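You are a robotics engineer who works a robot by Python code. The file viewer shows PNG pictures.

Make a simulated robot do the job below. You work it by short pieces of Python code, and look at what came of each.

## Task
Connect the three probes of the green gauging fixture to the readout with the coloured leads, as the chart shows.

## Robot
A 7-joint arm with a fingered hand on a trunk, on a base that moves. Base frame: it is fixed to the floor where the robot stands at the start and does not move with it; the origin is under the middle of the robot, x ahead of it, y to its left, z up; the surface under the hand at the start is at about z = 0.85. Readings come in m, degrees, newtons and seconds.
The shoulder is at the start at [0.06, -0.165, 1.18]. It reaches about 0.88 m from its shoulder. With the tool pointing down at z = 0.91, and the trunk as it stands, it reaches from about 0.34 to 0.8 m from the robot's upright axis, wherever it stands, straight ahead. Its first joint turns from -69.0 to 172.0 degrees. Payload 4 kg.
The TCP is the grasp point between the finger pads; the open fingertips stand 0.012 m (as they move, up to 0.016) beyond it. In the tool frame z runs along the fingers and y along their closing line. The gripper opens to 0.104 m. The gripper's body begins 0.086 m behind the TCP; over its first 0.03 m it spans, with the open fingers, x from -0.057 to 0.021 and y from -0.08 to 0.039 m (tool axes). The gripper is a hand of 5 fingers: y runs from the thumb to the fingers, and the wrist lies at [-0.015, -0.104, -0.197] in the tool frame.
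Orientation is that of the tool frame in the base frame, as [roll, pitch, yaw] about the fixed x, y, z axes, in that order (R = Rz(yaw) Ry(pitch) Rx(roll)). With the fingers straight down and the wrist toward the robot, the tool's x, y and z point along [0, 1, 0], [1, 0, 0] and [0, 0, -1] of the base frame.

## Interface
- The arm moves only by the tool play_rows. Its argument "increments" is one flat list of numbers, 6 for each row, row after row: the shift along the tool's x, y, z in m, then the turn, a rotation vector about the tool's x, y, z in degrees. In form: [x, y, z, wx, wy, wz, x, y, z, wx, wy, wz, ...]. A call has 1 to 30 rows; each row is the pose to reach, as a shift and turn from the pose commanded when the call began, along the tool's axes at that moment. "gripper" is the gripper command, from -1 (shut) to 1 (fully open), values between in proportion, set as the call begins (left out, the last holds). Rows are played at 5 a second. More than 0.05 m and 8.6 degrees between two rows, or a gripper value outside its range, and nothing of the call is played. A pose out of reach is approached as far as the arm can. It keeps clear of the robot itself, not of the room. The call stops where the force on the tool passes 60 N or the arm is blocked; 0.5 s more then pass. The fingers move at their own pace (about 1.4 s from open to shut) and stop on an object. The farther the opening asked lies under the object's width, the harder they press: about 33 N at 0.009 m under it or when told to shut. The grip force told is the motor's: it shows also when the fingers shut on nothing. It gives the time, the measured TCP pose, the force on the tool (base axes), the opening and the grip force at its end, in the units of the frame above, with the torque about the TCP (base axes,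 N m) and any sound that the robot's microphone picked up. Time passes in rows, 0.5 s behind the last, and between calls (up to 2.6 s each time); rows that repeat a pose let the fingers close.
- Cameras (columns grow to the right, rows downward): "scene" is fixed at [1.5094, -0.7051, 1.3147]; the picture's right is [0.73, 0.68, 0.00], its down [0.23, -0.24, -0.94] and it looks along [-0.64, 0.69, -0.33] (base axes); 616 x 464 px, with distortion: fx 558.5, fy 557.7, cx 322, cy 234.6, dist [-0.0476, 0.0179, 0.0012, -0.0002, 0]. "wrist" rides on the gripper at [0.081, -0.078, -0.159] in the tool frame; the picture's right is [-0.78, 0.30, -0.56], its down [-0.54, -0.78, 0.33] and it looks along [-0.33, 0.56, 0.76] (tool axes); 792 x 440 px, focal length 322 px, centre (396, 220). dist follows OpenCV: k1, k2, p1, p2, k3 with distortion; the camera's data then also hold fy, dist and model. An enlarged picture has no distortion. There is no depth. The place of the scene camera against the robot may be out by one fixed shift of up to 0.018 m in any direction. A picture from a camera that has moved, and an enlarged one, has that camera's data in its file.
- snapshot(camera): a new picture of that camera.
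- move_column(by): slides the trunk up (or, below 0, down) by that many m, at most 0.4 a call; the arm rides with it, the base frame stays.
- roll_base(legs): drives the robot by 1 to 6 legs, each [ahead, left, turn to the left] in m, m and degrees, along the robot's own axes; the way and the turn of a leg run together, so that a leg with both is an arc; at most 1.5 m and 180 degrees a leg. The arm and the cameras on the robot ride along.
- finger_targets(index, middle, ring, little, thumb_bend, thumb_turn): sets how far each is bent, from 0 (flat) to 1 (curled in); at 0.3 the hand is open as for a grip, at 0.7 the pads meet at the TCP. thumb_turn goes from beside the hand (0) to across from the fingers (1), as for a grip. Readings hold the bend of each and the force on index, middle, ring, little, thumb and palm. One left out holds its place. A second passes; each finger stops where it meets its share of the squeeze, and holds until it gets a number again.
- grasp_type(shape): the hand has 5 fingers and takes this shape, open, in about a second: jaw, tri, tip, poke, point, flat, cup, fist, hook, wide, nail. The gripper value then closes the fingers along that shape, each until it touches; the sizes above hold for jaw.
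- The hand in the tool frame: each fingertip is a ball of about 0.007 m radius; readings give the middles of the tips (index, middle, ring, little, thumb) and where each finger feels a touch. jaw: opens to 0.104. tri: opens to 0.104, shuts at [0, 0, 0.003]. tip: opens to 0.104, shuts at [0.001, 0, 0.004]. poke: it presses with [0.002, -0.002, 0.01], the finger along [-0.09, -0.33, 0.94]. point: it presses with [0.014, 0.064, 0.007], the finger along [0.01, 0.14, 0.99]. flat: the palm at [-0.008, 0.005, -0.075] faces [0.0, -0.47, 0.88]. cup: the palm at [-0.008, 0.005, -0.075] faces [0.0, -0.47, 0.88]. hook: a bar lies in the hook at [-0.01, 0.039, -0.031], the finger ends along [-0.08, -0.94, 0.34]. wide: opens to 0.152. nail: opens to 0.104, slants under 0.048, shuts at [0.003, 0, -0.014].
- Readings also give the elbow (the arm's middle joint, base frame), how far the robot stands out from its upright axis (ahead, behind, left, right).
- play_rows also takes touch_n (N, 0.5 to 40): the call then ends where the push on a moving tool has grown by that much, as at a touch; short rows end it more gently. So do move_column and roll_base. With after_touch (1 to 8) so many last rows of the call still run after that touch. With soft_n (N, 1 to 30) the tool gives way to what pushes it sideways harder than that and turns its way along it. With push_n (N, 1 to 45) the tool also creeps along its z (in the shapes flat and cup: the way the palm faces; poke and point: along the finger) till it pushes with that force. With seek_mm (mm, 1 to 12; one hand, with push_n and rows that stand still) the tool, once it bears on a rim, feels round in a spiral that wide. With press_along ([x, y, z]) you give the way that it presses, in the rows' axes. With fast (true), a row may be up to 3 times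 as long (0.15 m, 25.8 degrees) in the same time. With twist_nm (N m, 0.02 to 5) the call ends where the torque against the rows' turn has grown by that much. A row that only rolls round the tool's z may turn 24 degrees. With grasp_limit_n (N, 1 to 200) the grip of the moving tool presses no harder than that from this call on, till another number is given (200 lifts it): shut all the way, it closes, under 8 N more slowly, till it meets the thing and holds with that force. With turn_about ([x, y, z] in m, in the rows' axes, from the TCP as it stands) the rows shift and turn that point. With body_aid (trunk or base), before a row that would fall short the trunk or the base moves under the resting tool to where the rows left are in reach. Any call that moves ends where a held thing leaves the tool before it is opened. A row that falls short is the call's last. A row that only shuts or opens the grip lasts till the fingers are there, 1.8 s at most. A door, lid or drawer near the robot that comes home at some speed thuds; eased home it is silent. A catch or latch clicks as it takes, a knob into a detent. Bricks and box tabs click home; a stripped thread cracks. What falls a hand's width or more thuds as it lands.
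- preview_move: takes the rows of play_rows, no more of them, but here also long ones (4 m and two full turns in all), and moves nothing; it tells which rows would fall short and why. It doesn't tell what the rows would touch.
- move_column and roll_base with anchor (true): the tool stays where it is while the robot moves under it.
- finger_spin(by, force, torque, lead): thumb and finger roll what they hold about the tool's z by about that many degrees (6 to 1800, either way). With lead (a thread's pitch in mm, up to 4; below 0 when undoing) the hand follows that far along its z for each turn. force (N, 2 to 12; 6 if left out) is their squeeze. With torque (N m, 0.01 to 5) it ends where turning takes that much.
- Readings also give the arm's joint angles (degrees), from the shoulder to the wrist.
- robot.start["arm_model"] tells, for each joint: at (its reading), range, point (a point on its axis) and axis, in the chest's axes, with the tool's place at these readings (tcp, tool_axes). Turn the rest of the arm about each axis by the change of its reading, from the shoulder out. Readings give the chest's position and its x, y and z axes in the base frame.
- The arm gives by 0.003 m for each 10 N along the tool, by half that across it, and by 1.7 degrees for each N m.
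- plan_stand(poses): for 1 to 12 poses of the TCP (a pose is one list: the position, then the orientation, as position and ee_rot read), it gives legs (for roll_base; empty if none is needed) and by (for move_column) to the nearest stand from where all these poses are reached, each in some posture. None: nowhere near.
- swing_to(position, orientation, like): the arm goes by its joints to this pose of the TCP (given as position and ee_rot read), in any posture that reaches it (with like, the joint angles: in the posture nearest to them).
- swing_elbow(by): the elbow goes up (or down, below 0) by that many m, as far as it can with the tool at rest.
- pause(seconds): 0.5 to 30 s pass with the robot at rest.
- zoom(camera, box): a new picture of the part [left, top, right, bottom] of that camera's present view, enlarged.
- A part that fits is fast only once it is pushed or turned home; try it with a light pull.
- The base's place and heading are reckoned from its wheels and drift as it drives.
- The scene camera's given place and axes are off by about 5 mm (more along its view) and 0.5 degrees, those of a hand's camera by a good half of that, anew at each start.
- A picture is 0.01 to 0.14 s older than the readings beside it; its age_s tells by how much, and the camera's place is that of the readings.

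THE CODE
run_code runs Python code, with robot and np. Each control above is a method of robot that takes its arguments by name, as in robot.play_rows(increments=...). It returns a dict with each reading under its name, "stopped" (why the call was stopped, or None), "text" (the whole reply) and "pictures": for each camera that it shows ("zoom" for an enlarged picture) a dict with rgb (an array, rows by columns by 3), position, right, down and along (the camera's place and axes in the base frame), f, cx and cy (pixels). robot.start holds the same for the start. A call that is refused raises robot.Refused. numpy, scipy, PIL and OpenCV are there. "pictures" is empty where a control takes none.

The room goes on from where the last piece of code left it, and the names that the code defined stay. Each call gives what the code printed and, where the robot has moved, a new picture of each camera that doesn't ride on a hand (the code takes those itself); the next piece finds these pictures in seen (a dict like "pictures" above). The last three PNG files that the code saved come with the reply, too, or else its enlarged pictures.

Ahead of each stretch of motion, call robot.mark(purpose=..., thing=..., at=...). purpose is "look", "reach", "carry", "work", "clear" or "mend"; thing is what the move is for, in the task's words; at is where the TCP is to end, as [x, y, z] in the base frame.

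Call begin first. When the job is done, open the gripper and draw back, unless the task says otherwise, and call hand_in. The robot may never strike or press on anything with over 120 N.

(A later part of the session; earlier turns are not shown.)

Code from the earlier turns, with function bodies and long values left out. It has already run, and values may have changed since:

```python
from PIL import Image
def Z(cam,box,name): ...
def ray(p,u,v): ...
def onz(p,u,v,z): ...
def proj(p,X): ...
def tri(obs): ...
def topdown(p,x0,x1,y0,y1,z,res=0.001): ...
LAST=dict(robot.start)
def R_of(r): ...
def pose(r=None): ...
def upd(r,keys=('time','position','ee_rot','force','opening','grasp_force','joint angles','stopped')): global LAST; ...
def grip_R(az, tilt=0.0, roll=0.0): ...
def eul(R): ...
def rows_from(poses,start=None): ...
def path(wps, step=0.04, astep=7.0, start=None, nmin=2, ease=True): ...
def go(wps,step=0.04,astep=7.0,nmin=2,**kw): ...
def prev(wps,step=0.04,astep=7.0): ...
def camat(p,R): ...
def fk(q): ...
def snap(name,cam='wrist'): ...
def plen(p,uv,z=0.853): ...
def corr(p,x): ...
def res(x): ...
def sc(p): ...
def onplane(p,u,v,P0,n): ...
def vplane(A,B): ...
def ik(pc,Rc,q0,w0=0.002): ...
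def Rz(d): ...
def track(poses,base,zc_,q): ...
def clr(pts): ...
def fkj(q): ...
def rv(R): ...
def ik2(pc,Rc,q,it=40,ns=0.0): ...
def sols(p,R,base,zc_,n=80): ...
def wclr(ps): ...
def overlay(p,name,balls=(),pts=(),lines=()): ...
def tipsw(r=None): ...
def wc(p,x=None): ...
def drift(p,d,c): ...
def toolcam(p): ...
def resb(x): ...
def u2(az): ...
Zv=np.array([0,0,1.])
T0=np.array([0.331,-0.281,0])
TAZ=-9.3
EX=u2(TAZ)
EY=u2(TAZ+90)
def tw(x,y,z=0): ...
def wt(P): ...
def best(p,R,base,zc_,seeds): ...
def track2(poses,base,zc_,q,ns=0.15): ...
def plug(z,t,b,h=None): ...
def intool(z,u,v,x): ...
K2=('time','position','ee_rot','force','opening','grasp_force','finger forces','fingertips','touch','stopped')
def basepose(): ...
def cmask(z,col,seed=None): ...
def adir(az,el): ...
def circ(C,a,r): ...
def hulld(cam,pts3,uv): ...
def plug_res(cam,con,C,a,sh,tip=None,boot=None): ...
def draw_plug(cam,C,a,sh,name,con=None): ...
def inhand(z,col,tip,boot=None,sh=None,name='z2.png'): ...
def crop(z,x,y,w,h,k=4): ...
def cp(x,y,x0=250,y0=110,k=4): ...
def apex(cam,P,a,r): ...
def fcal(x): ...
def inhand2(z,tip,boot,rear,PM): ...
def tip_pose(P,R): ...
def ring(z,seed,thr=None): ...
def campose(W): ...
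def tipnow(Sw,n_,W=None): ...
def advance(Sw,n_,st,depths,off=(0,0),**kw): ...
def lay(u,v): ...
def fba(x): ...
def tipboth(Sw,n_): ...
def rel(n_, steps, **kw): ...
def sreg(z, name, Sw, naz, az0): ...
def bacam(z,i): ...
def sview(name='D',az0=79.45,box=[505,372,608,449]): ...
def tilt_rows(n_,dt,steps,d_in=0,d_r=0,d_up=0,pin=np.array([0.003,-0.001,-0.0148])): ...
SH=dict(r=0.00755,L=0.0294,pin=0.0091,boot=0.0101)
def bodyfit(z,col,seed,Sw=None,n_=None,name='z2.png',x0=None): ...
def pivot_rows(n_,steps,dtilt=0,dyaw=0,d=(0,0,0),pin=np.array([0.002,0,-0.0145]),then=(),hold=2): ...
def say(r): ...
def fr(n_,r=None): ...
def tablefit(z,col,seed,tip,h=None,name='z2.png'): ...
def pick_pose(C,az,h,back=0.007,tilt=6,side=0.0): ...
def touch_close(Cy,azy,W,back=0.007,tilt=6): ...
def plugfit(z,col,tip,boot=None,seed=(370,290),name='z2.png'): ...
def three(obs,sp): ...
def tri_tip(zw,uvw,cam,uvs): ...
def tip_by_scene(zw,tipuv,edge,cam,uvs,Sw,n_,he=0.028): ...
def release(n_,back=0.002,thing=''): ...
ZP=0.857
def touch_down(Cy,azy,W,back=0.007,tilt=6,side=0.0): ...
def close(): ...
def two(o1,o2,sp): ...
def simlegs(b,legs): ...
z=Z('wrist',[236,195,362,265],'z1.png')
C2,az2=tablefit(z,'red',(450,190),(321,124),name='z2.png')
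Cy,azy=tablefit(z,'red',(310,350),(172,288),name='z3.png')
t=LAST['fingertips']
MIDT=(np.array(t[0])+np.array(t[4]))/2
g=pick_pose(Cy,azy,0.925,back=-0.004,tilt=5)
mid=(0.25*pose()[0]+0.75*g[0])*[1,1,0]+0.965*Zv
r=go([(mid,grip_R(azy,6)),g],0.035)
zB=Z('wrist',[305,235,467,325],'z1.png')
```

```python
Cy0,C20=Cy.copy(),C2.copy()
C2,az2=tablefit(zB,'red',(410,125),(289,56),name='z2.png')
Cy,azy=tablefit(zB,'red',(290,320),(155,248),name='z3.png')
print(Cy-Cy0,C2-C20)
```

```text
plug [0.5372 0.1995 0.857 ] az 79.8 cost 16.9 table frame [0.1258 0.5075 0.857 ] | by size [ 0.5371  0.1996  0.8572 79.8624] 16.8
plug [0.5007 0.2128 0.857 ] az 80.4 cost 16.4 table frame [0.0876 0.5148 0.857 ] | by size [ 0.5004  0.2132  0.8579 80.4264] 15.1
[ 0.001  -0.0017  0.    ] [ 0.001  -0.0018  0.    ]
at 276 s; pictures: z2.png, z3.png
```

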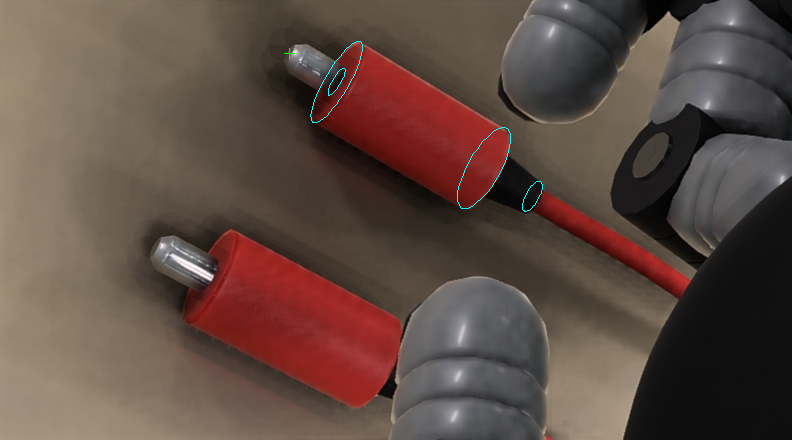

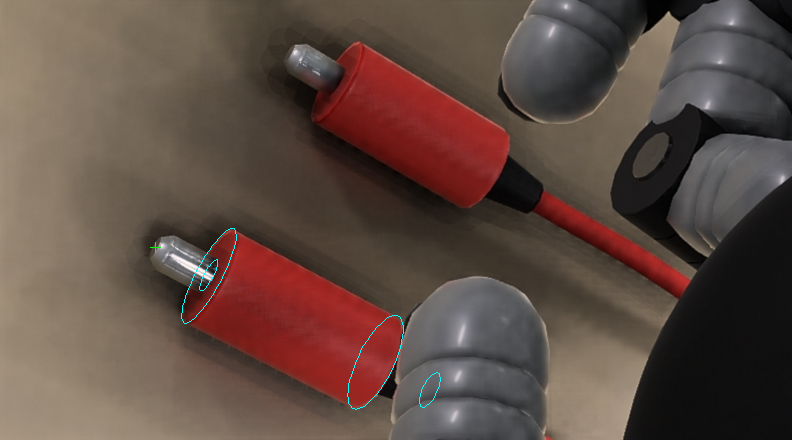

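```python
st=campose(zB); pr=pose(); off=pr[0]-st[0]; print('read-cam',off)
g,Rg=pick_pose(Cy,azy,0.86,tilt=5,side=-0.001); g=g*[1,1,0]; a=u2(azy)
wps=[(g+0.028*a+0.878*Zv,Rg),(g+0.036*a+0.853*Zv,Rg)]
ps=path(wps,0.02,start=st)
r=upd(robot.play_rows(increments=rows_from(ps,st)),K2)
st2=(g+0.036*a+0.853*Zv,Rg)
ps=[(g+0.036*a+0.849*Zv,Rg),(g+0.034*a+0.846*Zv,Rg)]+[(g+s*a+0.8452*Zv,Rg) for s in np.linspace(0.03,0,8)]
r=upd(robot.play_rows(increments=rows_from(ps,st2),touch_n=3),K2); say(r)
zC=Z('wrist',[315,215,513,325],'z1.png')
```

```text
read-cam [0.0005 0.0007 0.0002]
{'time': 277.8, 'position': [0.5048, 0.2419, 0.8523], 'ee_rot': [-179.5, -5.1, 80.3], 'force': [-0.5, 0.1, -0.8], 'opening': 0.0225, 'grasp_force': 0.1, 'finger forces': [0.1, 0.0, 0.0, 0.1, 0.1, 0.1], 'fingertips': [[0.0022, 0.0185, -0.0129], [-0.0078, -0.0022, -0.0475], [-0.0246, -0.0069, -0.0546], [-0.036, -0.0073, -0.0622], [0.0035, -0.0198, -0.0145]], 'touch': None, 'stopped': None}
{'time': 280.2, 'position': [0.4985, 0.2068, 0.846], 'ee_rot': [-179.7, -5.0, 80.3], 'force': [-0.1, -0.2, -0.7], 'opening': 0.0225, 'grasp_force': 0.0, 'finger forces': [0.1, 0.0, 0.0, 0.0, 0.1, 0.1], 'fingertips': [[0.0022, 0.0185, -0.0129], [-0.0078, -0.0022, -0.0475], [-0.0246, -0.0069, -0.0546], [-0.036, -0.0073, -0.0622], [0.0035, -0.0198, -0.0145]], 'touch': None, 'stopped': None}
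at 280 s; pictures: scene, z1.png
```

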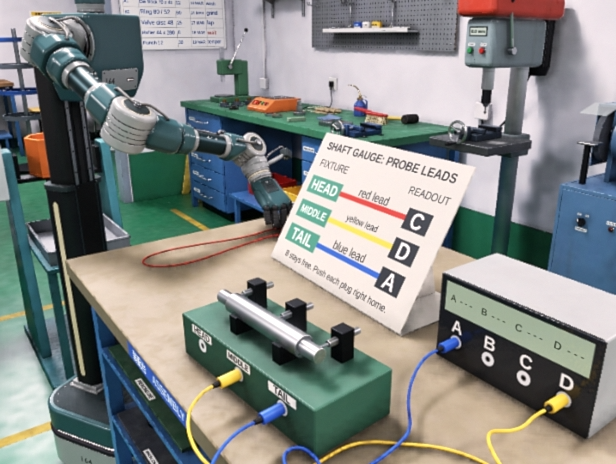

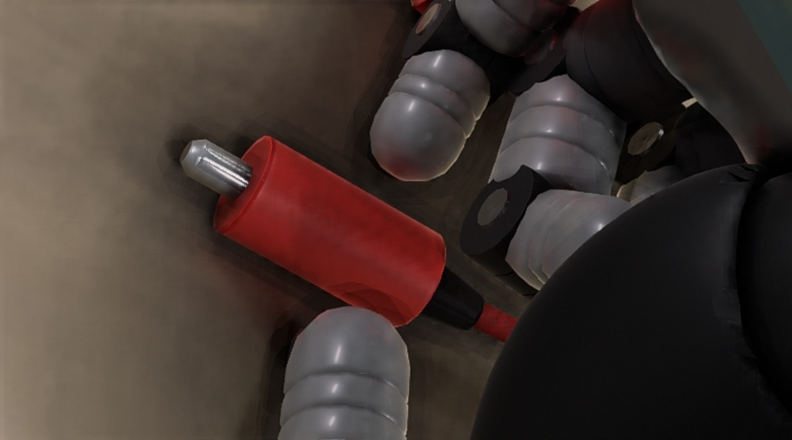

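```python
Cy1,azy1=tablefit(zC,'red',(330,230),(184,153),name='z2.png')
p,R=campose(zC); print('in tool',R.T@(Cy1-p), Cy1-Cy)
W=snap('w.png')
```

```text
plug [0.5008 0.2141 0.857 ] az 80.7 cost 24.4 table frame [0.0875 0.516  0.857 ] | by size [ 0.5008  0.2141  0.857  80.6958] 24.4
in tool [ 0.0085 -0.0002 -0.0102] [0.0001 0.0013 0.    ]
at 280 s; pictures: z2.png, w.png
```

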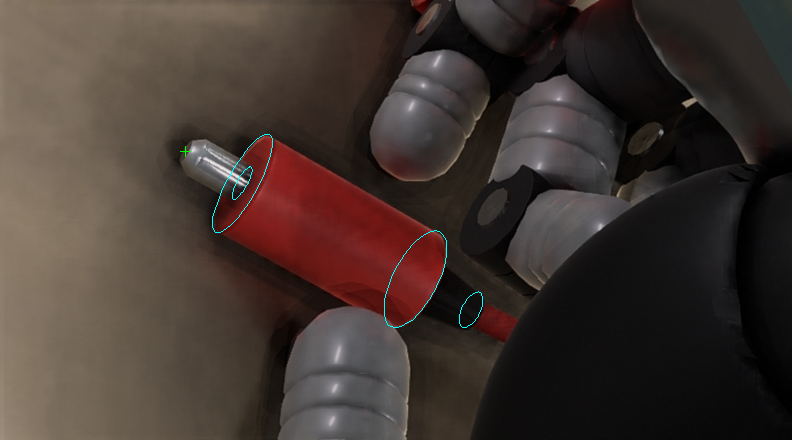

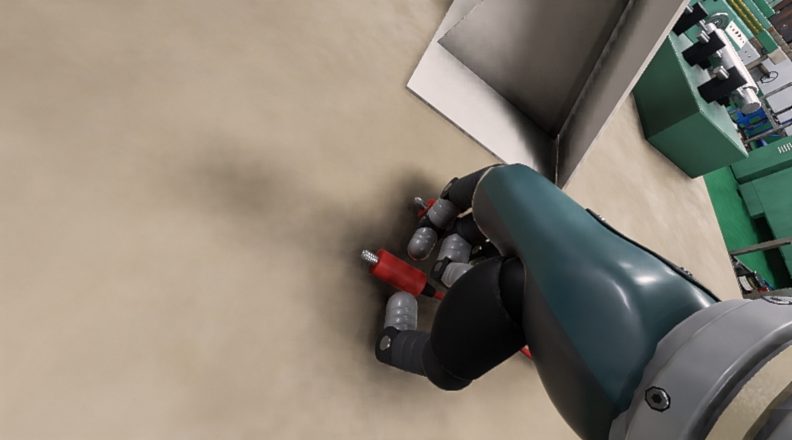

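```python
r=rel(u2(azy),[(-0.8,0,-1),(-1,0,-2.5),(-1,0,-4),(-1,0,-5.5),(-1,0,-7),(-1,0,-8.5)],touch_n=3)
zC=Z('wrist',[315,215,513,325],'z1.png')
```

```text
{'time': 281.7, 'position': [0.5009, 0.2045, 0.8425], 'ee_rot': [-179.6, -5.1, 80.4], 'force': [0.5, 0.1, -0.6], 'mean force': None, 'ft_torque': [0.01, 0.0, 0.02], 'finger forces': [0.2, 0.0, 0.0, 0.1, 0.0, 0.0], 'touch': None, 'stopped': "stopped in row 5: the force on the tool changed by as much as was asked; the commanded pose now lies on the row's line, as far along as the tool got"}
at 282 s; pictures: scene, z1.png
```

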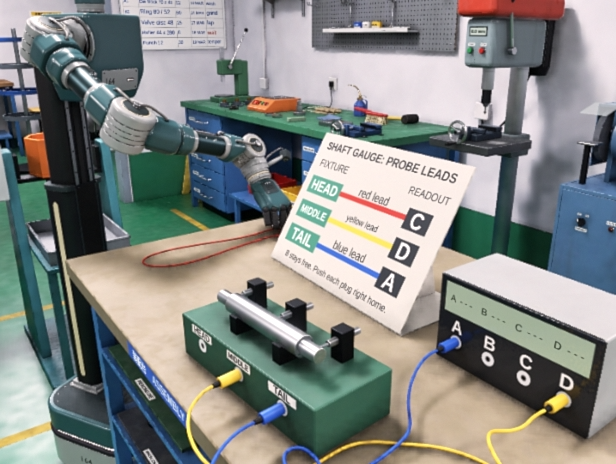

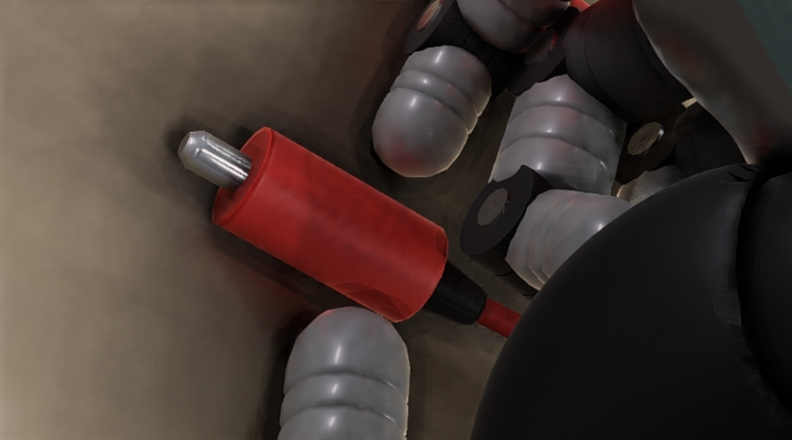

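```python
Cy1,azy1=tablefit(zC,'red',(330,230),(183,146),name='z2.png')
p,R=campose(zC); loc=R.T@(Cy1-p); print('in tool',loc)
if 0.008<loc[0]<0.0115 and abs(loc[1])<0.003:
    r=close(); say(r)
    zC=Z('wrist',[335,222,467,295],'z1.png')
```

```text
plug [0.5002 0.2153 0.857 ] az 80.6 cost 23.4 table frame [0.0868 0.5171 0.857 ] | by size [ 0.5005  0.215   0.8563 80.4861] 21.6
in tool [ 0.0105 -0.0009 -0.0134]
{'time': 283.9, 'position': [0.5001, 0.2041, 0.8422], 'ee_rot': [-179.8, -5.1, 80.3], 'force': [0.1, -0.9, 4.6], 'opening': 0.0118, 'grasp_force': 5.6, 'finger forces': [7.0, 0.0, 0.0, 0.1, 5.6, 0.0], 'fingertips': [[0.0041, 0.0118, -0.0147], [-0.0081, -0.0018, -0.0568], [-0.025, -0.0057, -0.0628], [-0.0362, -0.0066, -0.0681], [0.0029, -0.0143, -0.0157]], 'touch': [[0.0044, 0.0091, -0.0119], None, None, None, [0.0021, -0.0085, -0.0132]], 'stopped': None}
{'time': 284.8, 'position': [0.5002, 0.2042, 0.8423], 'ee_rot': [-179.8, -5.1, 80.4], 'force': [0.7, 0.2, 3.6], 'opening': 0.0096, 'grasp_force': 17.8, 'finger forces': [19.0, 0.0, 0.0, 0.0, 15.7, 0.1], 'fingertips': [[0.0028, 0.011, -0.015], [-0.0082, -0.0027, -0.0573], [-0.0247, -0.0056, -0.0649], [-0.0374, -0.0067, -0.0701], [0.0025, -0.0126, -0.0159]], 'touch': [[0.0038, 0.0077, -0.0131], None, None, None, [0.0027, -0.008, -0.0165]], 'stopped': None}
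at 285 s; pictures: scene, z2.png, z1.png
```

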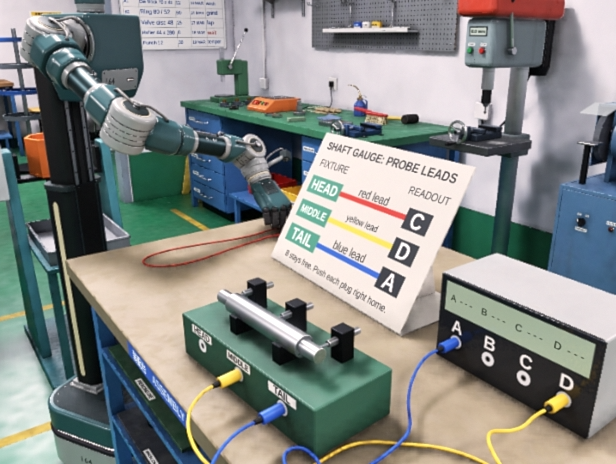

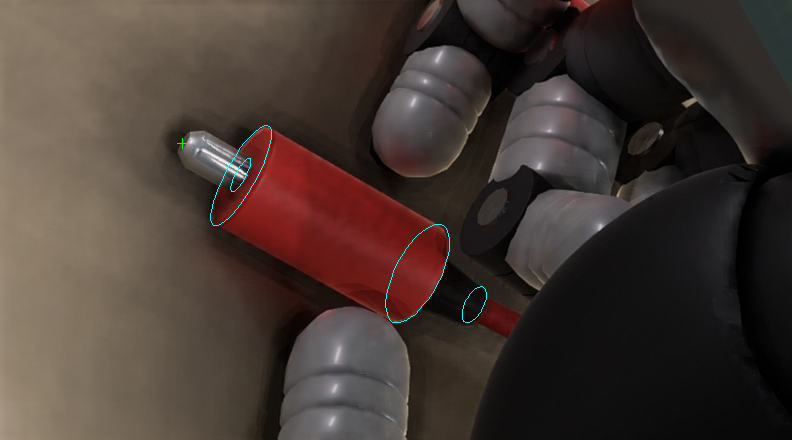

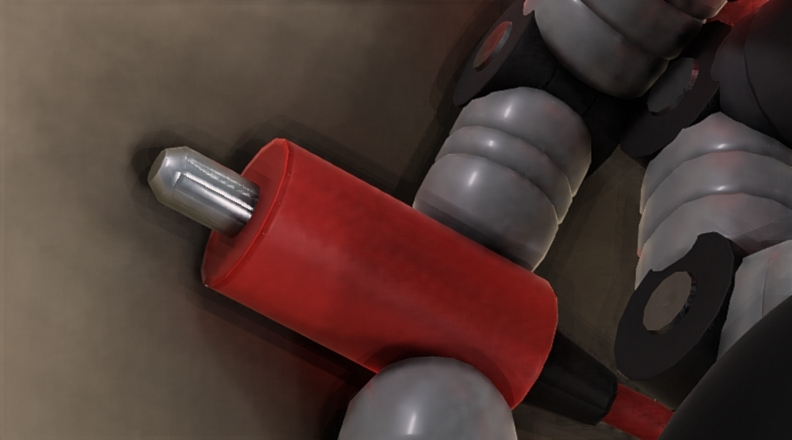

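```python
hd=LAST['robot x, y, heading'][2]; b=basepose(); p,R=pose()
def offb(a,l,z,b=None):
    b=basepose() if b is None else b; h=np.radians(b[2]); return tw(b[0]+a*np.cos(h)-l*np.sin(h),b[1]+a*np.sin(h)+l*np.cos(h),z)
T=offb(0.60,-0.08,1.38); print(wt(T))
wpsL=[(p+0.006*Zv,R),(tw(0.085,0.495,0.90),grip_R(80,7)),(tw(0.09,0.44,1.08),grip_R(hd+42,20)),(tw(0.115,0.425,1.25),grip_R(hd+20,32)),(T,grip_R(hd+3,40))]
r=prev(wpsL,0.04)
def leg_to(b,e):
    t=e[2]-b[2]; hm=np.radians(b[2]+t/2); k=np.sinc(np.radians(t)/2/np.pi); d=np.array(e[:2])-np.array(b[:2])
    return [float((d[0]*np.cos(hm)+d[1]*np.sin(hm))/k),float((-d[0]*np.sin(hm)+d[1]*np.cos(hm))/k),float(t)]
stands=[b,(-0.385,-0.33,b[2]),(0.08,-0.35,89.3),(0.50,-0.305,89.3)]
legs=[leg_to(stands[i],stands[i+1]) for i in range(3)]; print(np.round(legs,3))
o=simlegs(b,legs)
d=[np.hypot(max(-0.03-x,0),max(0.01-y,0)) for x,y,h in o]; print(np.round(d[::4],3))
Q=np.array([0.13,0.50])
for i,bb in enumerate(o):
    H=wt(offb(0.60,-0.08,1.38,bb))[:2]; v=H-Q; L=np.linalg.norm(v)
    if L>0.39: Q=H-v/L*0.39
    if i%4==3: print(H.round(3),Q.round(3))
```

```text
[0.1512 0.4285 1.38  ]
16 every row is in reach
fingertips at the last pose, as now bent (base frame): [[0.545, 0.105, 1.392], [0.507, 0.103, 1.418], [0.49, 0.097, 1.412], [0.478, 0.093, 1.408], [0.535, 0.126, 1.392]]
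[[-0.246 -0.463  0.   ]
 [ 0.226 -0.431 58.9  ]
 [ 0.05  -0.419  0.   ]]
[-0.385 -0.33  30.4  ]
[ 0.08 -0.35 89.3 ]
[ 0.5   -0.305 89.3  ]
[0.376 0.371 0.371 0.395 0.444 0.485 0.461 0.436 0.412 0.388 0.358 0.349
 0.34  0.331 0.322]
[0.156 0.324] [0.13 0.5 ]
[0.16  0.219] [0.13 0.5 ]
[0.164 0.114] [0.13 0.5 ]
[0.169 0.009] [0.138 0.398]
[ 0.173 -0.095] [0.146 0.294]
[ 0.201 -0.029] [0.146 0.294]
[0.214 0.042] [0.146 0.294]
[0.213 0.113] [0.146 0.294]
[0.197 0.184] [0.146 0.294]
[0.167 0.249] [0.146 0.294]
[0.251 0.258] [0.146 0.294]
[0.335 0.267] [0.146 0.294]
[0.419 0.276] [0.146 0.294]
[0.503 0.285] [0.146 0.294]
[0.587 0.294] [0.197 0.294]
at 285 s; pictures: scene
```

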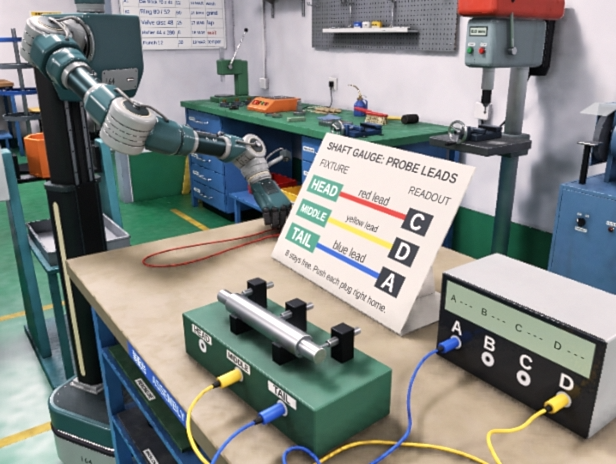

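```python
robot.mark(purpose='carry',thing='red lead plug to socket C',at=[float(v) for v in tw(0.885,0.335,0.877)])
ps=[(p+0.002*Zv,R),(p+0.007*Zv,R)]+path(wpsL[1:],0.035,start=(p+0.007*Zv,R))
r=upd(robot.play_rows(increments=rows_from(ps)),K2); say(r)
W=snap('w.png'); z=Z('scene',[60,20,360,246],'z1.png')
```

```text
{'time': 289.8, 'position': [0.549, 0.117, 1.3774], 'ee_rot': [179.9, -40.0, 24.4], 'force': [-0.1, -0.7, 0.2], 'opening': 0.0088, 'grasp_force': 17.9, 'finger forces': [15.7, 0.0, 0.0, 0.0, 15.7, 0.0], 'fingertips': [[0.0026, 0.0104, -0.0136], [-0.0081, -0.0033, -0.0585], [-0.0251, -0.0036, -0.0647], [-0.0374, -0.004, -0.07], [0.0044, -0.0124, -0.0163]], 'touch': [[0.0039, 0.0072, -0.0141], None, None, None, [0.0026, -0.0083, -0.0152]], 'stopped': None}
at 290 s; pictures: scene, w.png, z1.png
```

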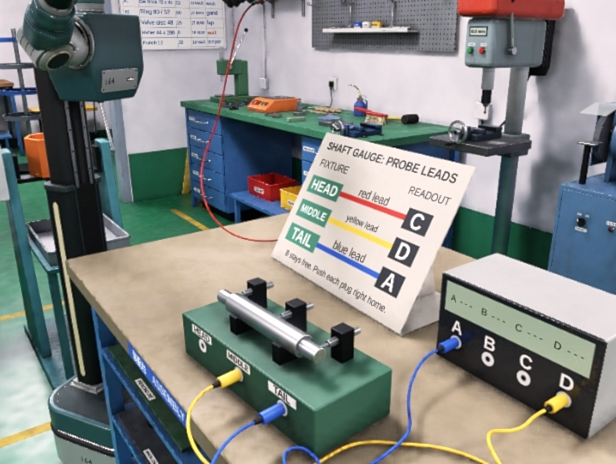

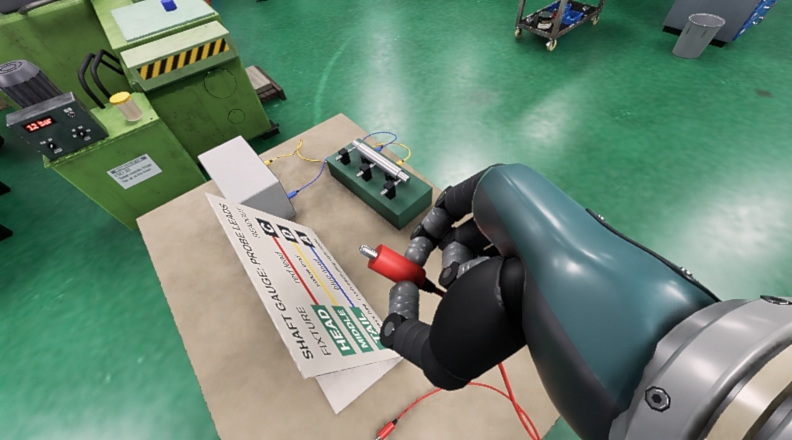

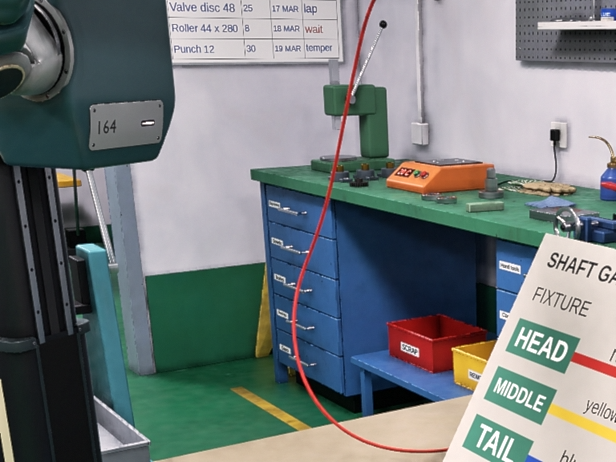

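```python
cw=wc(W)
print('R2',wt(onz(cw,386,430,ZP)),[wt(onz(cw,u,v,0.853)).round(3) for u,v in [(410,408),(440,390),(470,384),(500,392)]])
print('chart foot',wt(onz(cw,337,413,0.851)),wt(onz(cw,402,357,0.851)))
```

```text
R2 [0.1565 0.499  0.857 ] [array([0.156, 0.443, 0.853]), array([0.142, 0.378, 0.853]), array([0.113, 0.326, 0.853]), array([0.067, 0.293, 0.853])]
chart foot [0.2378 0.5553 0.851 ] [0.2362 0.3959 0.851 ]
at 290 s; pictures: none, as the robot has not moved
```

```python
S=snap('s.png','scene')
cs=sc(S)
ringp=[tw(-0.385+0.33*np.cos(t),-0.41+0.33*np.sin(t),0) for t in np.linspace(0,2*np.pi,13)]
print(np.round(proj(cs,np.array(ringp))))
print(np.round(proj(cw,np.array(ringp))))
print([wt(onz(cs,u,v,0)).round(2) for u,v in [(55,394),(15,360),(0,464),(0,400),(100,375)]])
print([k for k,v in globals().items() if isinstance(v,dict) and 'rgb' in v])
```

```text
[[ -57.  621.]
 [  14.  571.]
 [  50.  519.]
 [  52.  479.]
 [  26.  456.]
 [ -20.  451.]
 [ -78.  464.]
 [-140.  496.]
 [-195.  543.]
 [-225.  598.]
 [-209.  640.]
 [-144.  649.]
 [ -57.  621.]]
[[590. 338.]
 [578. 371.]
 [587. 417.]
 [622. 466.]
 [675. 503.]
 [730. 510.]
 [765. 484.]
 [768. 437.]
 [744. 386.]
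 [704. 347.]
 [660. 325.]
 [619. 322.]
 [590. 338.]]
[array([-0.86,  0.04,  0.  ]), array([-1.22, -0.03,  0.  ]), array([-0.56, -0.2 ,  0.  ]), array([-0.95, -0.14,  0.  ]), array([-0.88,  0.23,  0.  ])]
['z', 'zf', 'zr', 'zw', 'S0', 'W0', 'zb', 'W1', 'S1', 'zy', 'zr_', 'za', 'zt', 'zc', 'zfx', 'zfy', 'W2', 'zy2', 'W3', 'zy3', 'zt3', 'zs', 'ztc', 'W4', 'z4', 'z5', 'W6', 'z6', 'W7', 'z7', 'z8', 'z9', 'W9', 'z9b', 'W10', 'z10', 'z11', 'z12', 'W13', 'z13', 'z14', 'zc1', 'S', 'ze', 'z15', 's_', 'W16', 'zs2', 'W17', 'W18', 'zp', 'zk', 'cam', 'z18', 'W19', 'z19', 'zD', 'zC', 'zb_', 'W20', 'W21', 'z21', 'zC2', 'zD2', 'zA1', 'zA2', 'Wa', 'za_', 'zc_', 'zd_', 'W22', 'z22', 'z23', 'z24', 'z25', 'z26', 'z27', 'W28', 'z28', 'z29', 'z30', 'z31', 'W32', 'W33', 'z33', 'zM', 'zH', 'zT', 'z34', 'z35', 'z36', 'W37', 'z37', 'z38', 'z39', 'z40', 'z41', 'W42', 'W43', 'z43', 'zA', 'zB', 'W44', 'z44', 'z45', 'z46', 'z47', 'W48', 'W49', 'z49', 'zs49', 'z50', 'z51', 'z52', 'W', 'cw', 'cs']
at 290 s; pictures: s.png
```

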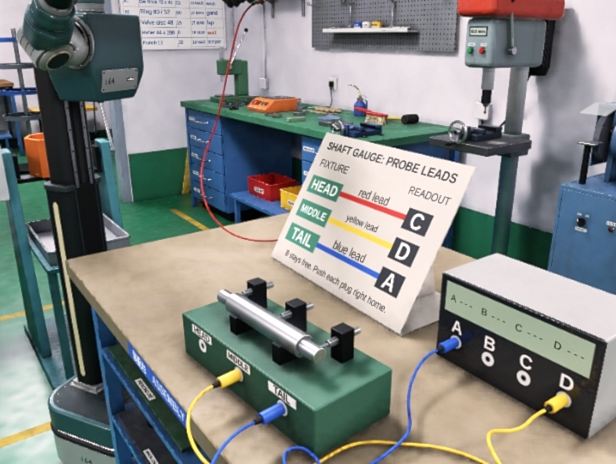

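```python
import cv2
names=[k for k,v in globals().items() if isinstance(v,dict) and 'rgb' in v and k.startswith('W') and v['rgb'].shape[1]==792]
xs=np.arange(-1.1,0.3,0.005); ys=np.arange(0.4,-1.0,-0.005); X,Y=np.meshgrid(xs,ys)
P=T0+X[...,None]*EX+Y[...,None]*EY
tiles=[]
for k in names:
    c=globals()[k]; D=P-np.array(c['position']); zc_=D@np.array(c['along'])
    u=c['cx']+c['f']*(D@np.array(c['right']))/np.maximum(zc_,1e-6); v=c['cy']+c['f']*(D@np.array(c['down']))/np.maximum(zc_,1e-6)
    ok=(zc_>0)&(u>0)&(u<791)&(v>0)&(v<439)
    hand=((u>380)&(v>160+np.maximum(0,(u-520)*0.65)))
    reg=(np.hypot(X+0.385,Y+0.41)<0.4)
    sc_=(ok&~hand&reg).sum()/reg.sum()
    im=cv2.remap(c['rgb'],u.astype('f4'),v.astype('f4'),cv2.INTER_LINEAR); im[~ok]=0
    cv2.circle(im,(int((-0.385+1.1)/0.005),int((0.4+0.41)/0.005)),int(0.33/0.005),(255,0,0),1)
    tiles.append((sc_,k,im))
tiles.sort(key=lambda t:-t[0]); print([(k,round(s,2)) for s,k,_ in tiles[:8]])
Image.fromarray(np.vstack([np.hstack([t[2] for t in tiles[i:i+4]]) for i in (0,4)])).save('z1.png')
```

```text
[('W37', np.float64(1.0)), ('W0', np.float64(0.0)), ('W1', np.float64(0.0)), ('W2', np.float64(0.0)), ('W3', np.float64(0.0)), ('W4', np.float64(0.0)), ('W6', np.float64(0.0)), ('W7', np.float64(0.0))]
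at 290 s; pictures: z1.png
```

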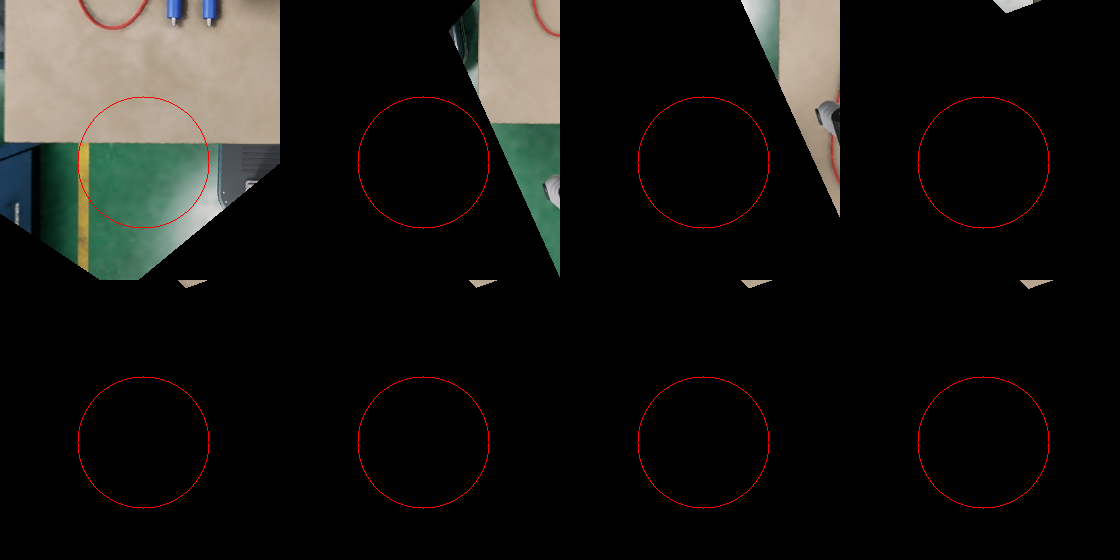

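```python
b=basepose()
stands=[b,(-0.385,-0.40,b[2]),(0.10,-0.35,89.3)]
legs=[leg_to(stands[i],stands[i+1]) for i in range(2)]; print(np.round(legs,3))
o=simlegs(b,legs); d=[np.hypot(max(-0.03-x,0),max(0.01-y,0)) for x,y,h in o]; print(min(d))
r=upd(robot.roll_base(legs=legs),K2); say(r); print(basepose(),wt(pose()[0]))
W=snap('w.png'); z=Z('scene',[60,150,360,376],'z1.png')
```

```text
[[-0.282 -0.523  0.   ]
 [ 0.3   -0.412 58.9  ]]
[-0.385 -0.4   30.4  ]
[ 0.1  -0.35 89.3 ]
0.35999449550397405
{'time': 296.7, 'position': [0.5601, -0.0659, 1.3762], 'ee_rot': [180.0, -39.9, 82.8], 'force': [0.6, 0.3, -0.6], 'opening': 0.0088, 'grasp_force': 18.0, 'finger forces': [15.9, 0.0, 0.0, 0.0, 15.9, 0.0], 'fingertips': [[0.0036, 0.0104, -0.0135], [-0.0081, -0.0033, -0.0585], [-0.0251, -0.0036, -0.0647], [-0.0374, -0.004, -0.07], [0.003, -0.0123, -0.0156]], 'touch': [[0.0042, 0.0069, -0.0135], None, None, None, [0.0027, -0.0078, -0.0151]], 'stopped': None}
['cut short: leg 2']
[ 0.0942 -0.3467 88.9   ] [0.1913 0.2493 1.3762]
at 297 s; pictures: scene, w.png, z1.png
```

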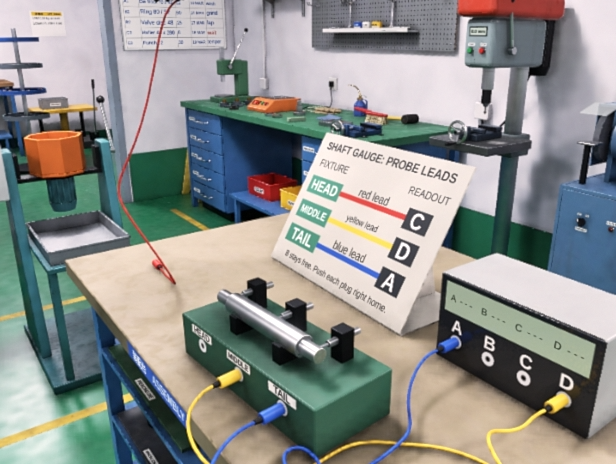

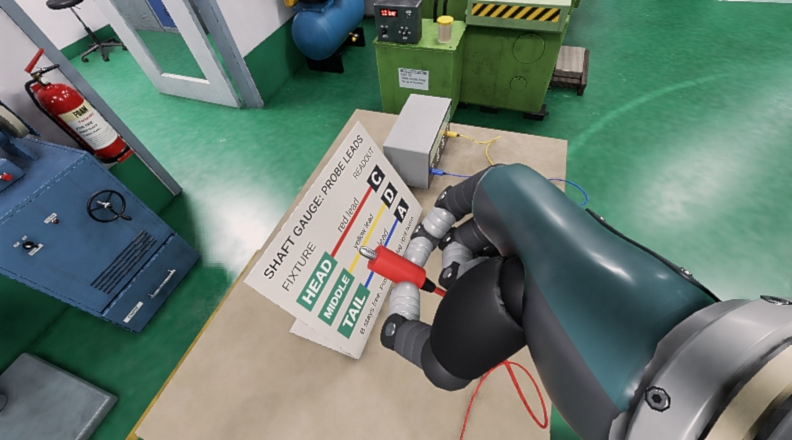

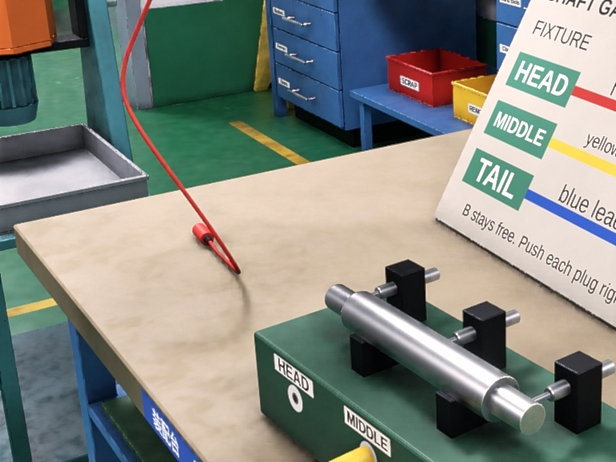

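```python
print(r['text'])
cs=sc(seen['scene']); cw=wc(W)
print('R2',wt(onz(sc(z),203,234,ZP)),'loop',wt(onz(sc(z),238,272,0.87)))
print('chart foot',wt(onz(cw,358,359,0.851)), 'scene', wt(onz(sc(z),436,218,0.851)))
print('front edge',wt(onz(cw,551,425,0.85)),wt(onz(cw,568,141,0.85)))
print([wt(onz(cw,u,v,0.853)).round(3) for u,v in [(462,439),(475,390),(505,362)]])
```

```text
time: 296.7
position: [0.5601, -0.0659, 1.3762]
ee_rot: [180.0, -39.9, 82.8]
force: [0.6, 0.3, -0.6]
ft_torque: [-0.01, -0.03, 0.02]
opening: 0.0088
grasp_force: 18.0
shape: nail
bend: [0.75, 1.0, 1.0, 1.0, 0.5, 1.0]
finger forces: [15.9, 0.0, 0.0, 0.0, 15.9, 0.0]
fingertips: [[0.0036, 0.0104, -0.0135], [-0.0081, -0.0033, -0.0585], [-0.0251, -0.0036, -0.0647], [-0.0374, -0.004, -0.07], [0.003, -0.0123, -0.0156]]
touch: [[0.0042, 0.0069, -0.0135], -, -, -, [0.0027, -0.0078, -0.0151]]
joint angles: [130.1, 21.7, -104.9, 94.1, 77.0, -108.1, 159.7]
elbow: [0.6945, -0.3829, 1.5102]
trunk travel left (down, up): [-0.801, 0.109]
robot x, y, heading: [0.3679, -0.6384, 79.6]
stands out: [0.602, 0.24, 0.24, 0.345]
chest position: [0.3735, -0.6356, 1.3046]
chest axes: [[0.1812, 0.9834, -0.003], [-0.9834, 0.1812, 0.0019], [0.0024, 0.0026, 1.0]]
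cut short: leg 2
R2 [0.1539 0.148  0.857 ] loop [0.2948 0.1263 0.87  ]
chart foot [0.2314 0.3901 0.851 ] scene [0.2569 0.3732 0.851 ]
front edge [0.2399 0.0136 0.85  ] [1.0434 0.0155 0.85  ]
[array([0.167, 0.158, 0.853]), array([0.251, 0.152, 0.853]), array([0.32 , 0.106, 0.853])]
at 297 s; pictures: none, as the robot has not moved
```

```python
q0=np.array(LAST['joint angles'])
def trial(bx,by,bh,zc_,wps_t,show=True):
    B=tw(bx,by); base=(B[0],B[1],bh+TAZ)
    start=(offb(0.598,-0.086,1.376,(bx,by,bh)),grip_R(bh+TAZ+3.2,40))
    ps=path([(tw(*w[:3]),grip_R(w[3],w[4])) for w in wps_t],0.04,start=start)
    o=track2(ps,base,zc_,q0)
    for i in list(range(0,len(o),4))+[len(o)-1]: print(np.round(wt(ps[i][0]),2),np.round(o[i][0]),round(o[i][1],4),'elbow',np.round(wt(o[i][3][3]),2))
wp=[(0.72,0.36,1.25,70,32),(0.83,0.33,1.08,72,22),(0.885,0.27,0.975,79,15),(0.885,0.31,0.88,79,7),(0.885,0.35,0.877,76,5)]
for bx,zc_ in [(0.50,1.30),(0.55,1.30),(0.55,1.22)]:
    print(bx,zc_); trial(bx,-0.30,89.3,zc_,wp)
```

```text
0.5 1.3
[0.6  0.3  1.37] [ 130.   23. -107.   92.   77. -106.  158.] 0.0 elbow [0.78 0.   1.5 ]
[0.7  0.36 1.27] [ 118.   29. -111.   84.   70. -103.  155.] 0.0 elbow [0.81 0.03 1.44]
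[0.79 0.35 1.15] [ 103.   40. -107.   85.   60.  -99.  150.] 0.0 elbow [0.87 0.02 1.36]
[0.87 0.29 1.02] [ 85.  55. -99.  92.  49. -92. 142.] 0.0 elbow [ 0.93 -0.04  1.28]
[0.89 0.31 0.88] [ 66.  43. -90.  66.  44. -82. 128.] 0.0 elbow [ 0.88 -0.01  1.2 ]
[0.89 0.35 0.88] [ 67.  32. -86.  45.  45. -81. 119.] 0.0 elbow [0.83 0.03 1.18]
0.55 1.3
[0.65 0.3  1.37] [ 130.   22. -107.   92.   77. -106.  158.] 0.0 elbow [0.83 0.01 1.5 ]
[0.72 0.36 1.26] [ 117.   23. -112.   80.   73. -104.  159.] 0.0 elbow [0.83 0.04 1.44]
[0.8  0.35 1.13] [ 103.   35. -109.   86.   63. -100.  155.] 0.0 elbow [0.9  0.04 1.36]
[0.87 0.28 1.01] [  85.   51. -101.   95.   50.  -95.  147.] 0.0 elbow [ 0.96 -0.02  1.28]
[0.89 0.31 0.88] [ 67.  39. -92.  68.  45. -86. 133.] 0.0 elbow [0.91 0.01 1.19]
[0.89 0.35 0.88] [ 67.  29. -87.  49.  45. -85. 124.] 0.0 elbow [0.86 0.04 1.18]
0.55 1.22
[0.65 0.3  1.37] [ 136.   19. -106.   81.   80. -108.  148.] 0.0 elbow [ 0.81 -0.01  1.45]
[0.72 0.36 1.26] [ 125.   20. -113.   73.   78. -106.  151.] 0.0 elbow [0.81 0.03 1.4 ]
[0.8  0.35 1.13] [ 114.   34. -113.   84.   71. -102.  150.] 0.0 elbow [0.89 0.03 1.33]
[0.87 0.28 1.01] [ 100.   51. -108.   98.   59.  -98.  145.] 0.0 elbow [ 0.97 -0.02  1.25]
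[0.89 0.31 0.88] [ 80.  43. -99.  77.  53. -91. 133.] 0.0 elbow [0.93 0.01 1.17]
[0.89 0.35 0.88] [ 78.  34. -95.  60.  54. -91. 126.] 0.0 elbow [0.89 0.04 1.16]
at 297 s; pictures: none, as the robot has not moved
```

```python
b=basepose(); legs=[leg_to(b,(0.525,-0.30,89.3))]; print(legs)
r=upd(robot.roll_base(legs=legs),K2); say(r); print(basepose(),wt(pose()[0]))
W=snap('w.png')
```

```text
[[0.053500543862540134, -0.4300413964422725, 0.4000000000000057]]
{'time': 300.6, 'position': [0.9759, -0.0898, 1.376], 'ee_rot': [179.9, -40.0, 83.5], 'force': [-0.7, -0.6, 0.6], 'opening': 0.0088, 'grasp_force': 18.4, 'finger forces': [15.9, 0.1, 0.1, 0.1, 15.9, 0.0], 'fingertips': [[0.0036, 0.0104, -0.0135], [-0.0081, -0.0033, -0.0585], [-0.0251, -0.0036, -0.0647], [-0.0374, -0.004, -0.07], [0.003, -0.0123, -0.0156]], 'touch': [[0.0024, 0.0063, -0.0147], None, None, None, [0.0024, -0.0081, -0.0144]], 'stopped': None}
[ 0.5205 -0.3022 89.6   ] [0.6055 0.2929 1.376 ]
at 301 s; pictures: scene, w.png
```

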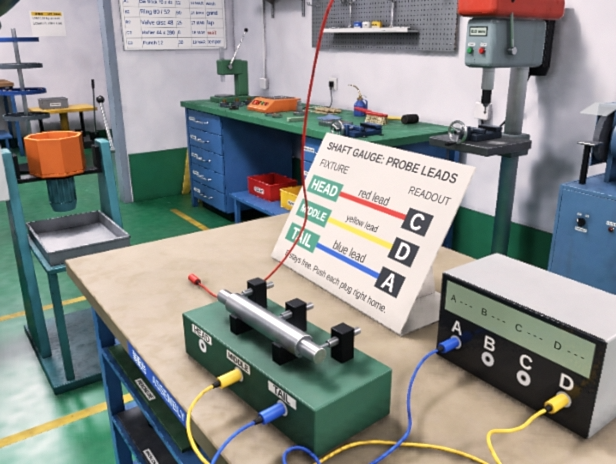

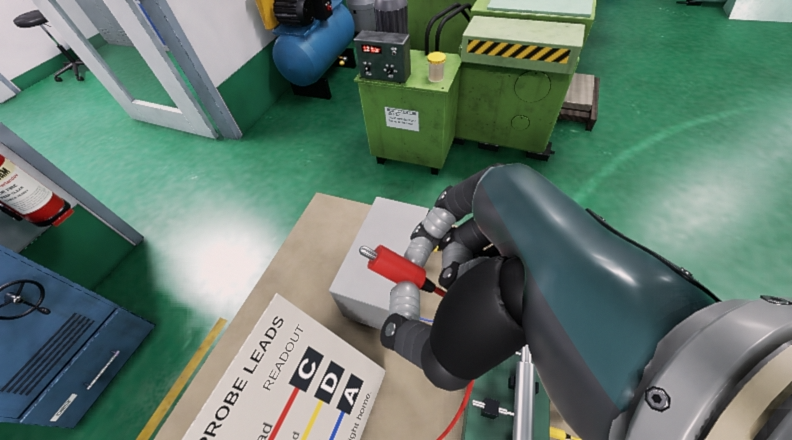

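```python
zs=Z('scene',[170,220,330,340],'z1.png'); zw=Z('wrist',[380,340,560,440],'z2.png')
print('R2',wt(onz(sc(seen['scene']),194,279,ZP)))
```

```text
R2 [0.2722 0.1772 0.857 ]
at 302 s; pictures: z1.png, z2.png
```

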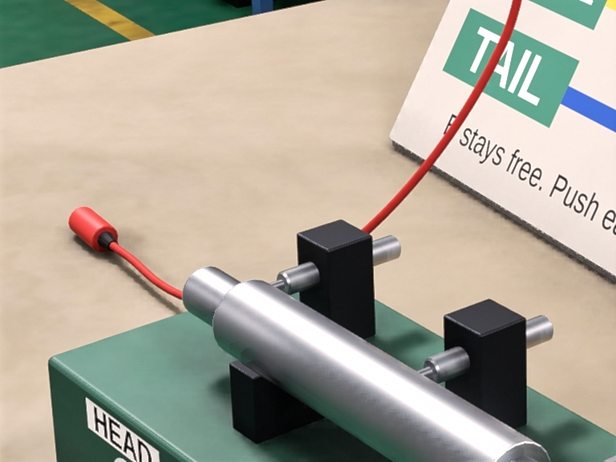

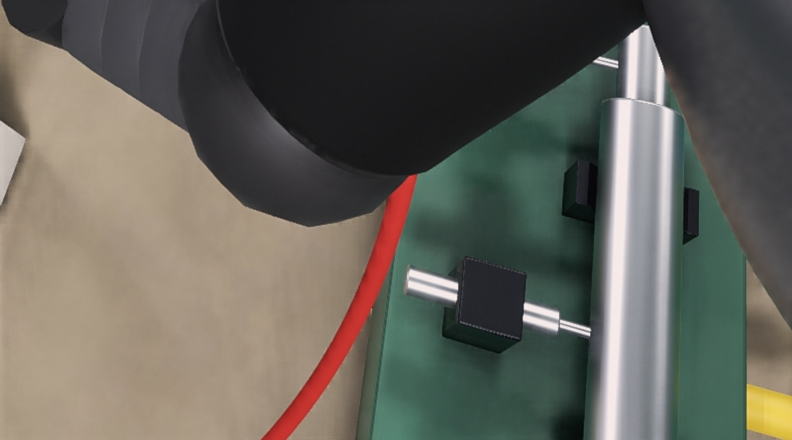

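```python
cw=wc(W); print('chart right foot',wt(onz(cw,385,372,0.851)))
wps=[(tw(0.72,0.365,1.26),grip_R(70,32)),(tw(0.83,0.34,1.11),grip_R(70,22)),(tw(0.883,0.268,0.97),grip_R(78.5,15))]
r=prev(wps,0.03)
if 'every row' in r['text']:
    r=go(wps,0.03); say(r)
    W=snap('w.png')
```

```text
chart right foot [0.6406 0.3737 0.851 ]
20 every row is in reach
fingertips at the last pose, as now bent (base frame): [[1.258, -0.161, 0.985], [1.24, -0.181, 1.025], [1.236, -0.199, 1.027], [1.232, -0.211, 1.028], [1.235, -0.158, 0.987]]
{'time': 306.6, 'position': [1.2491, -0.1576, 0.9712], 'ee_rot': [179.9, -15.0, 78.3], 'force': [0.2, -0.4, 1.0], 'opening': 0.0088, 'grasp_force': 17.8, 'joint angles': [93.8, 51.6, -120.7, 93.5, 54.7, -82.7, 149.4], 'stopped': None}
at 307 s; pictures: scene, w.png
```

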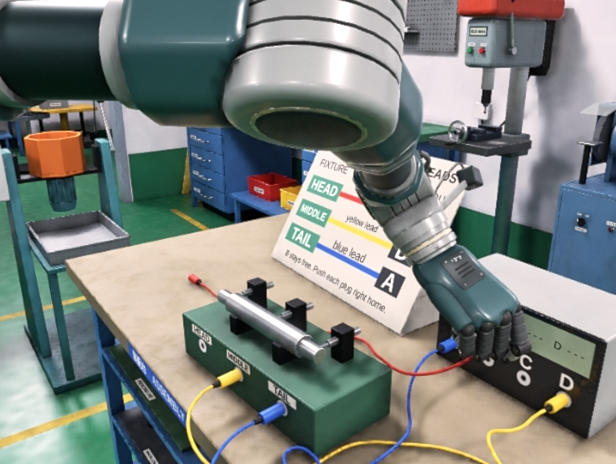

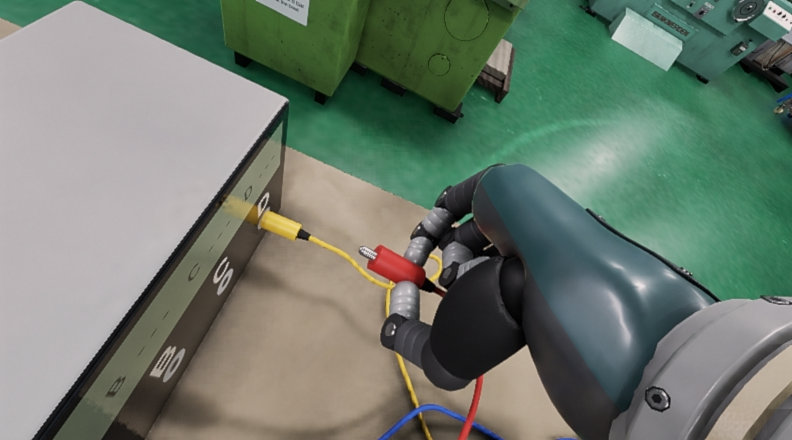

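```python
zp=Z('wrist',[335,222,467,295],'z1.png'); zC=Z('wrist',[159,245,291,318],'z2.png'); zB=Z('wrist',[106,328,238,401],'z3.png')
```

```text
at 307 s; pictures: z1.png, z2.png, z3.png
```

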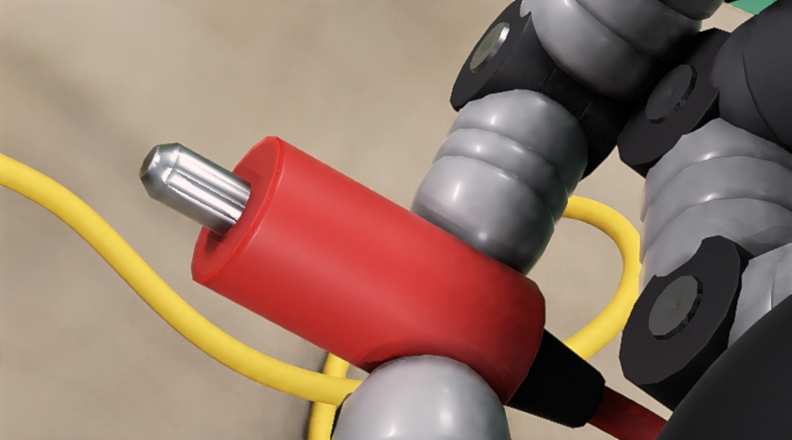

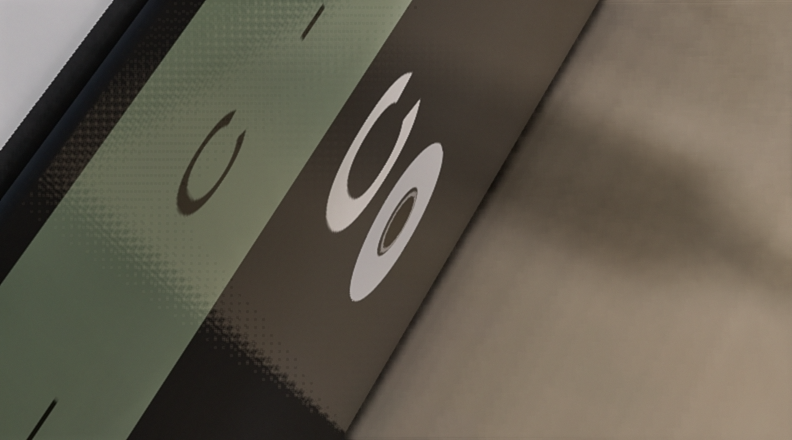

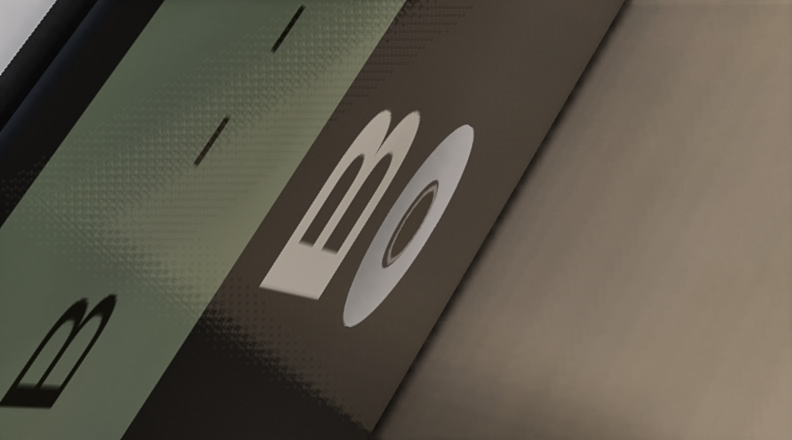

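```python
TIP,AXS=plugfit(zp,'red',(148,167),(597,406),name='z1.png')
X,NAZ2=two((zB,410.5,224),(zC,398,221),0.05843); print(X,NAZ2,wt(X[1]))
for h in (0.886,0.889,0.892): print(h,onz(wc(zC),398,221,h),onz(wc(zB),410.5,224,h))
print('tip now',wt(pose()[0]+pose()[1]@TIP),LAST['chest position'])
# bottom edge of the panel gives the facing too
e1=onz(wc(zC),601,0,0.851); e2=onz(wc(zB),372,435,0.851); print(np.degrees(np.arctan2(*(e1-e2)[[1,0]]))+90)
```

```text
tip [ 0.0353 -0.0008 -0.0118] yaw,el [-2.1  3.6] r 0.00736 pinch behind front 0.0231 cost 57.4
[array([ 1.1925, -0.0428,  0.8895]), array([ 1.2502, -0.052 ,  0.8895])] 80.9549903996985 [0.8701 0.3746 0.8895]
0.886 [ 1.2512 -0.0513  0.886 ] [ 1.1927 -0.042   0.886 ]
0.889 [ 1.2504 -0.0519  0.889 ] [ 1.1926 -0.0427  0.889 ]
0.892 [ 1.2496 -0.0525  0.892 ] [ 1.1924 -0.0434  0.892 ]
tip now [0.8866 0.3012 0.9917] [0.8003, -0.6617, 1.3032]
80.9621993461489
at 307 s; pictures: z1.png
```

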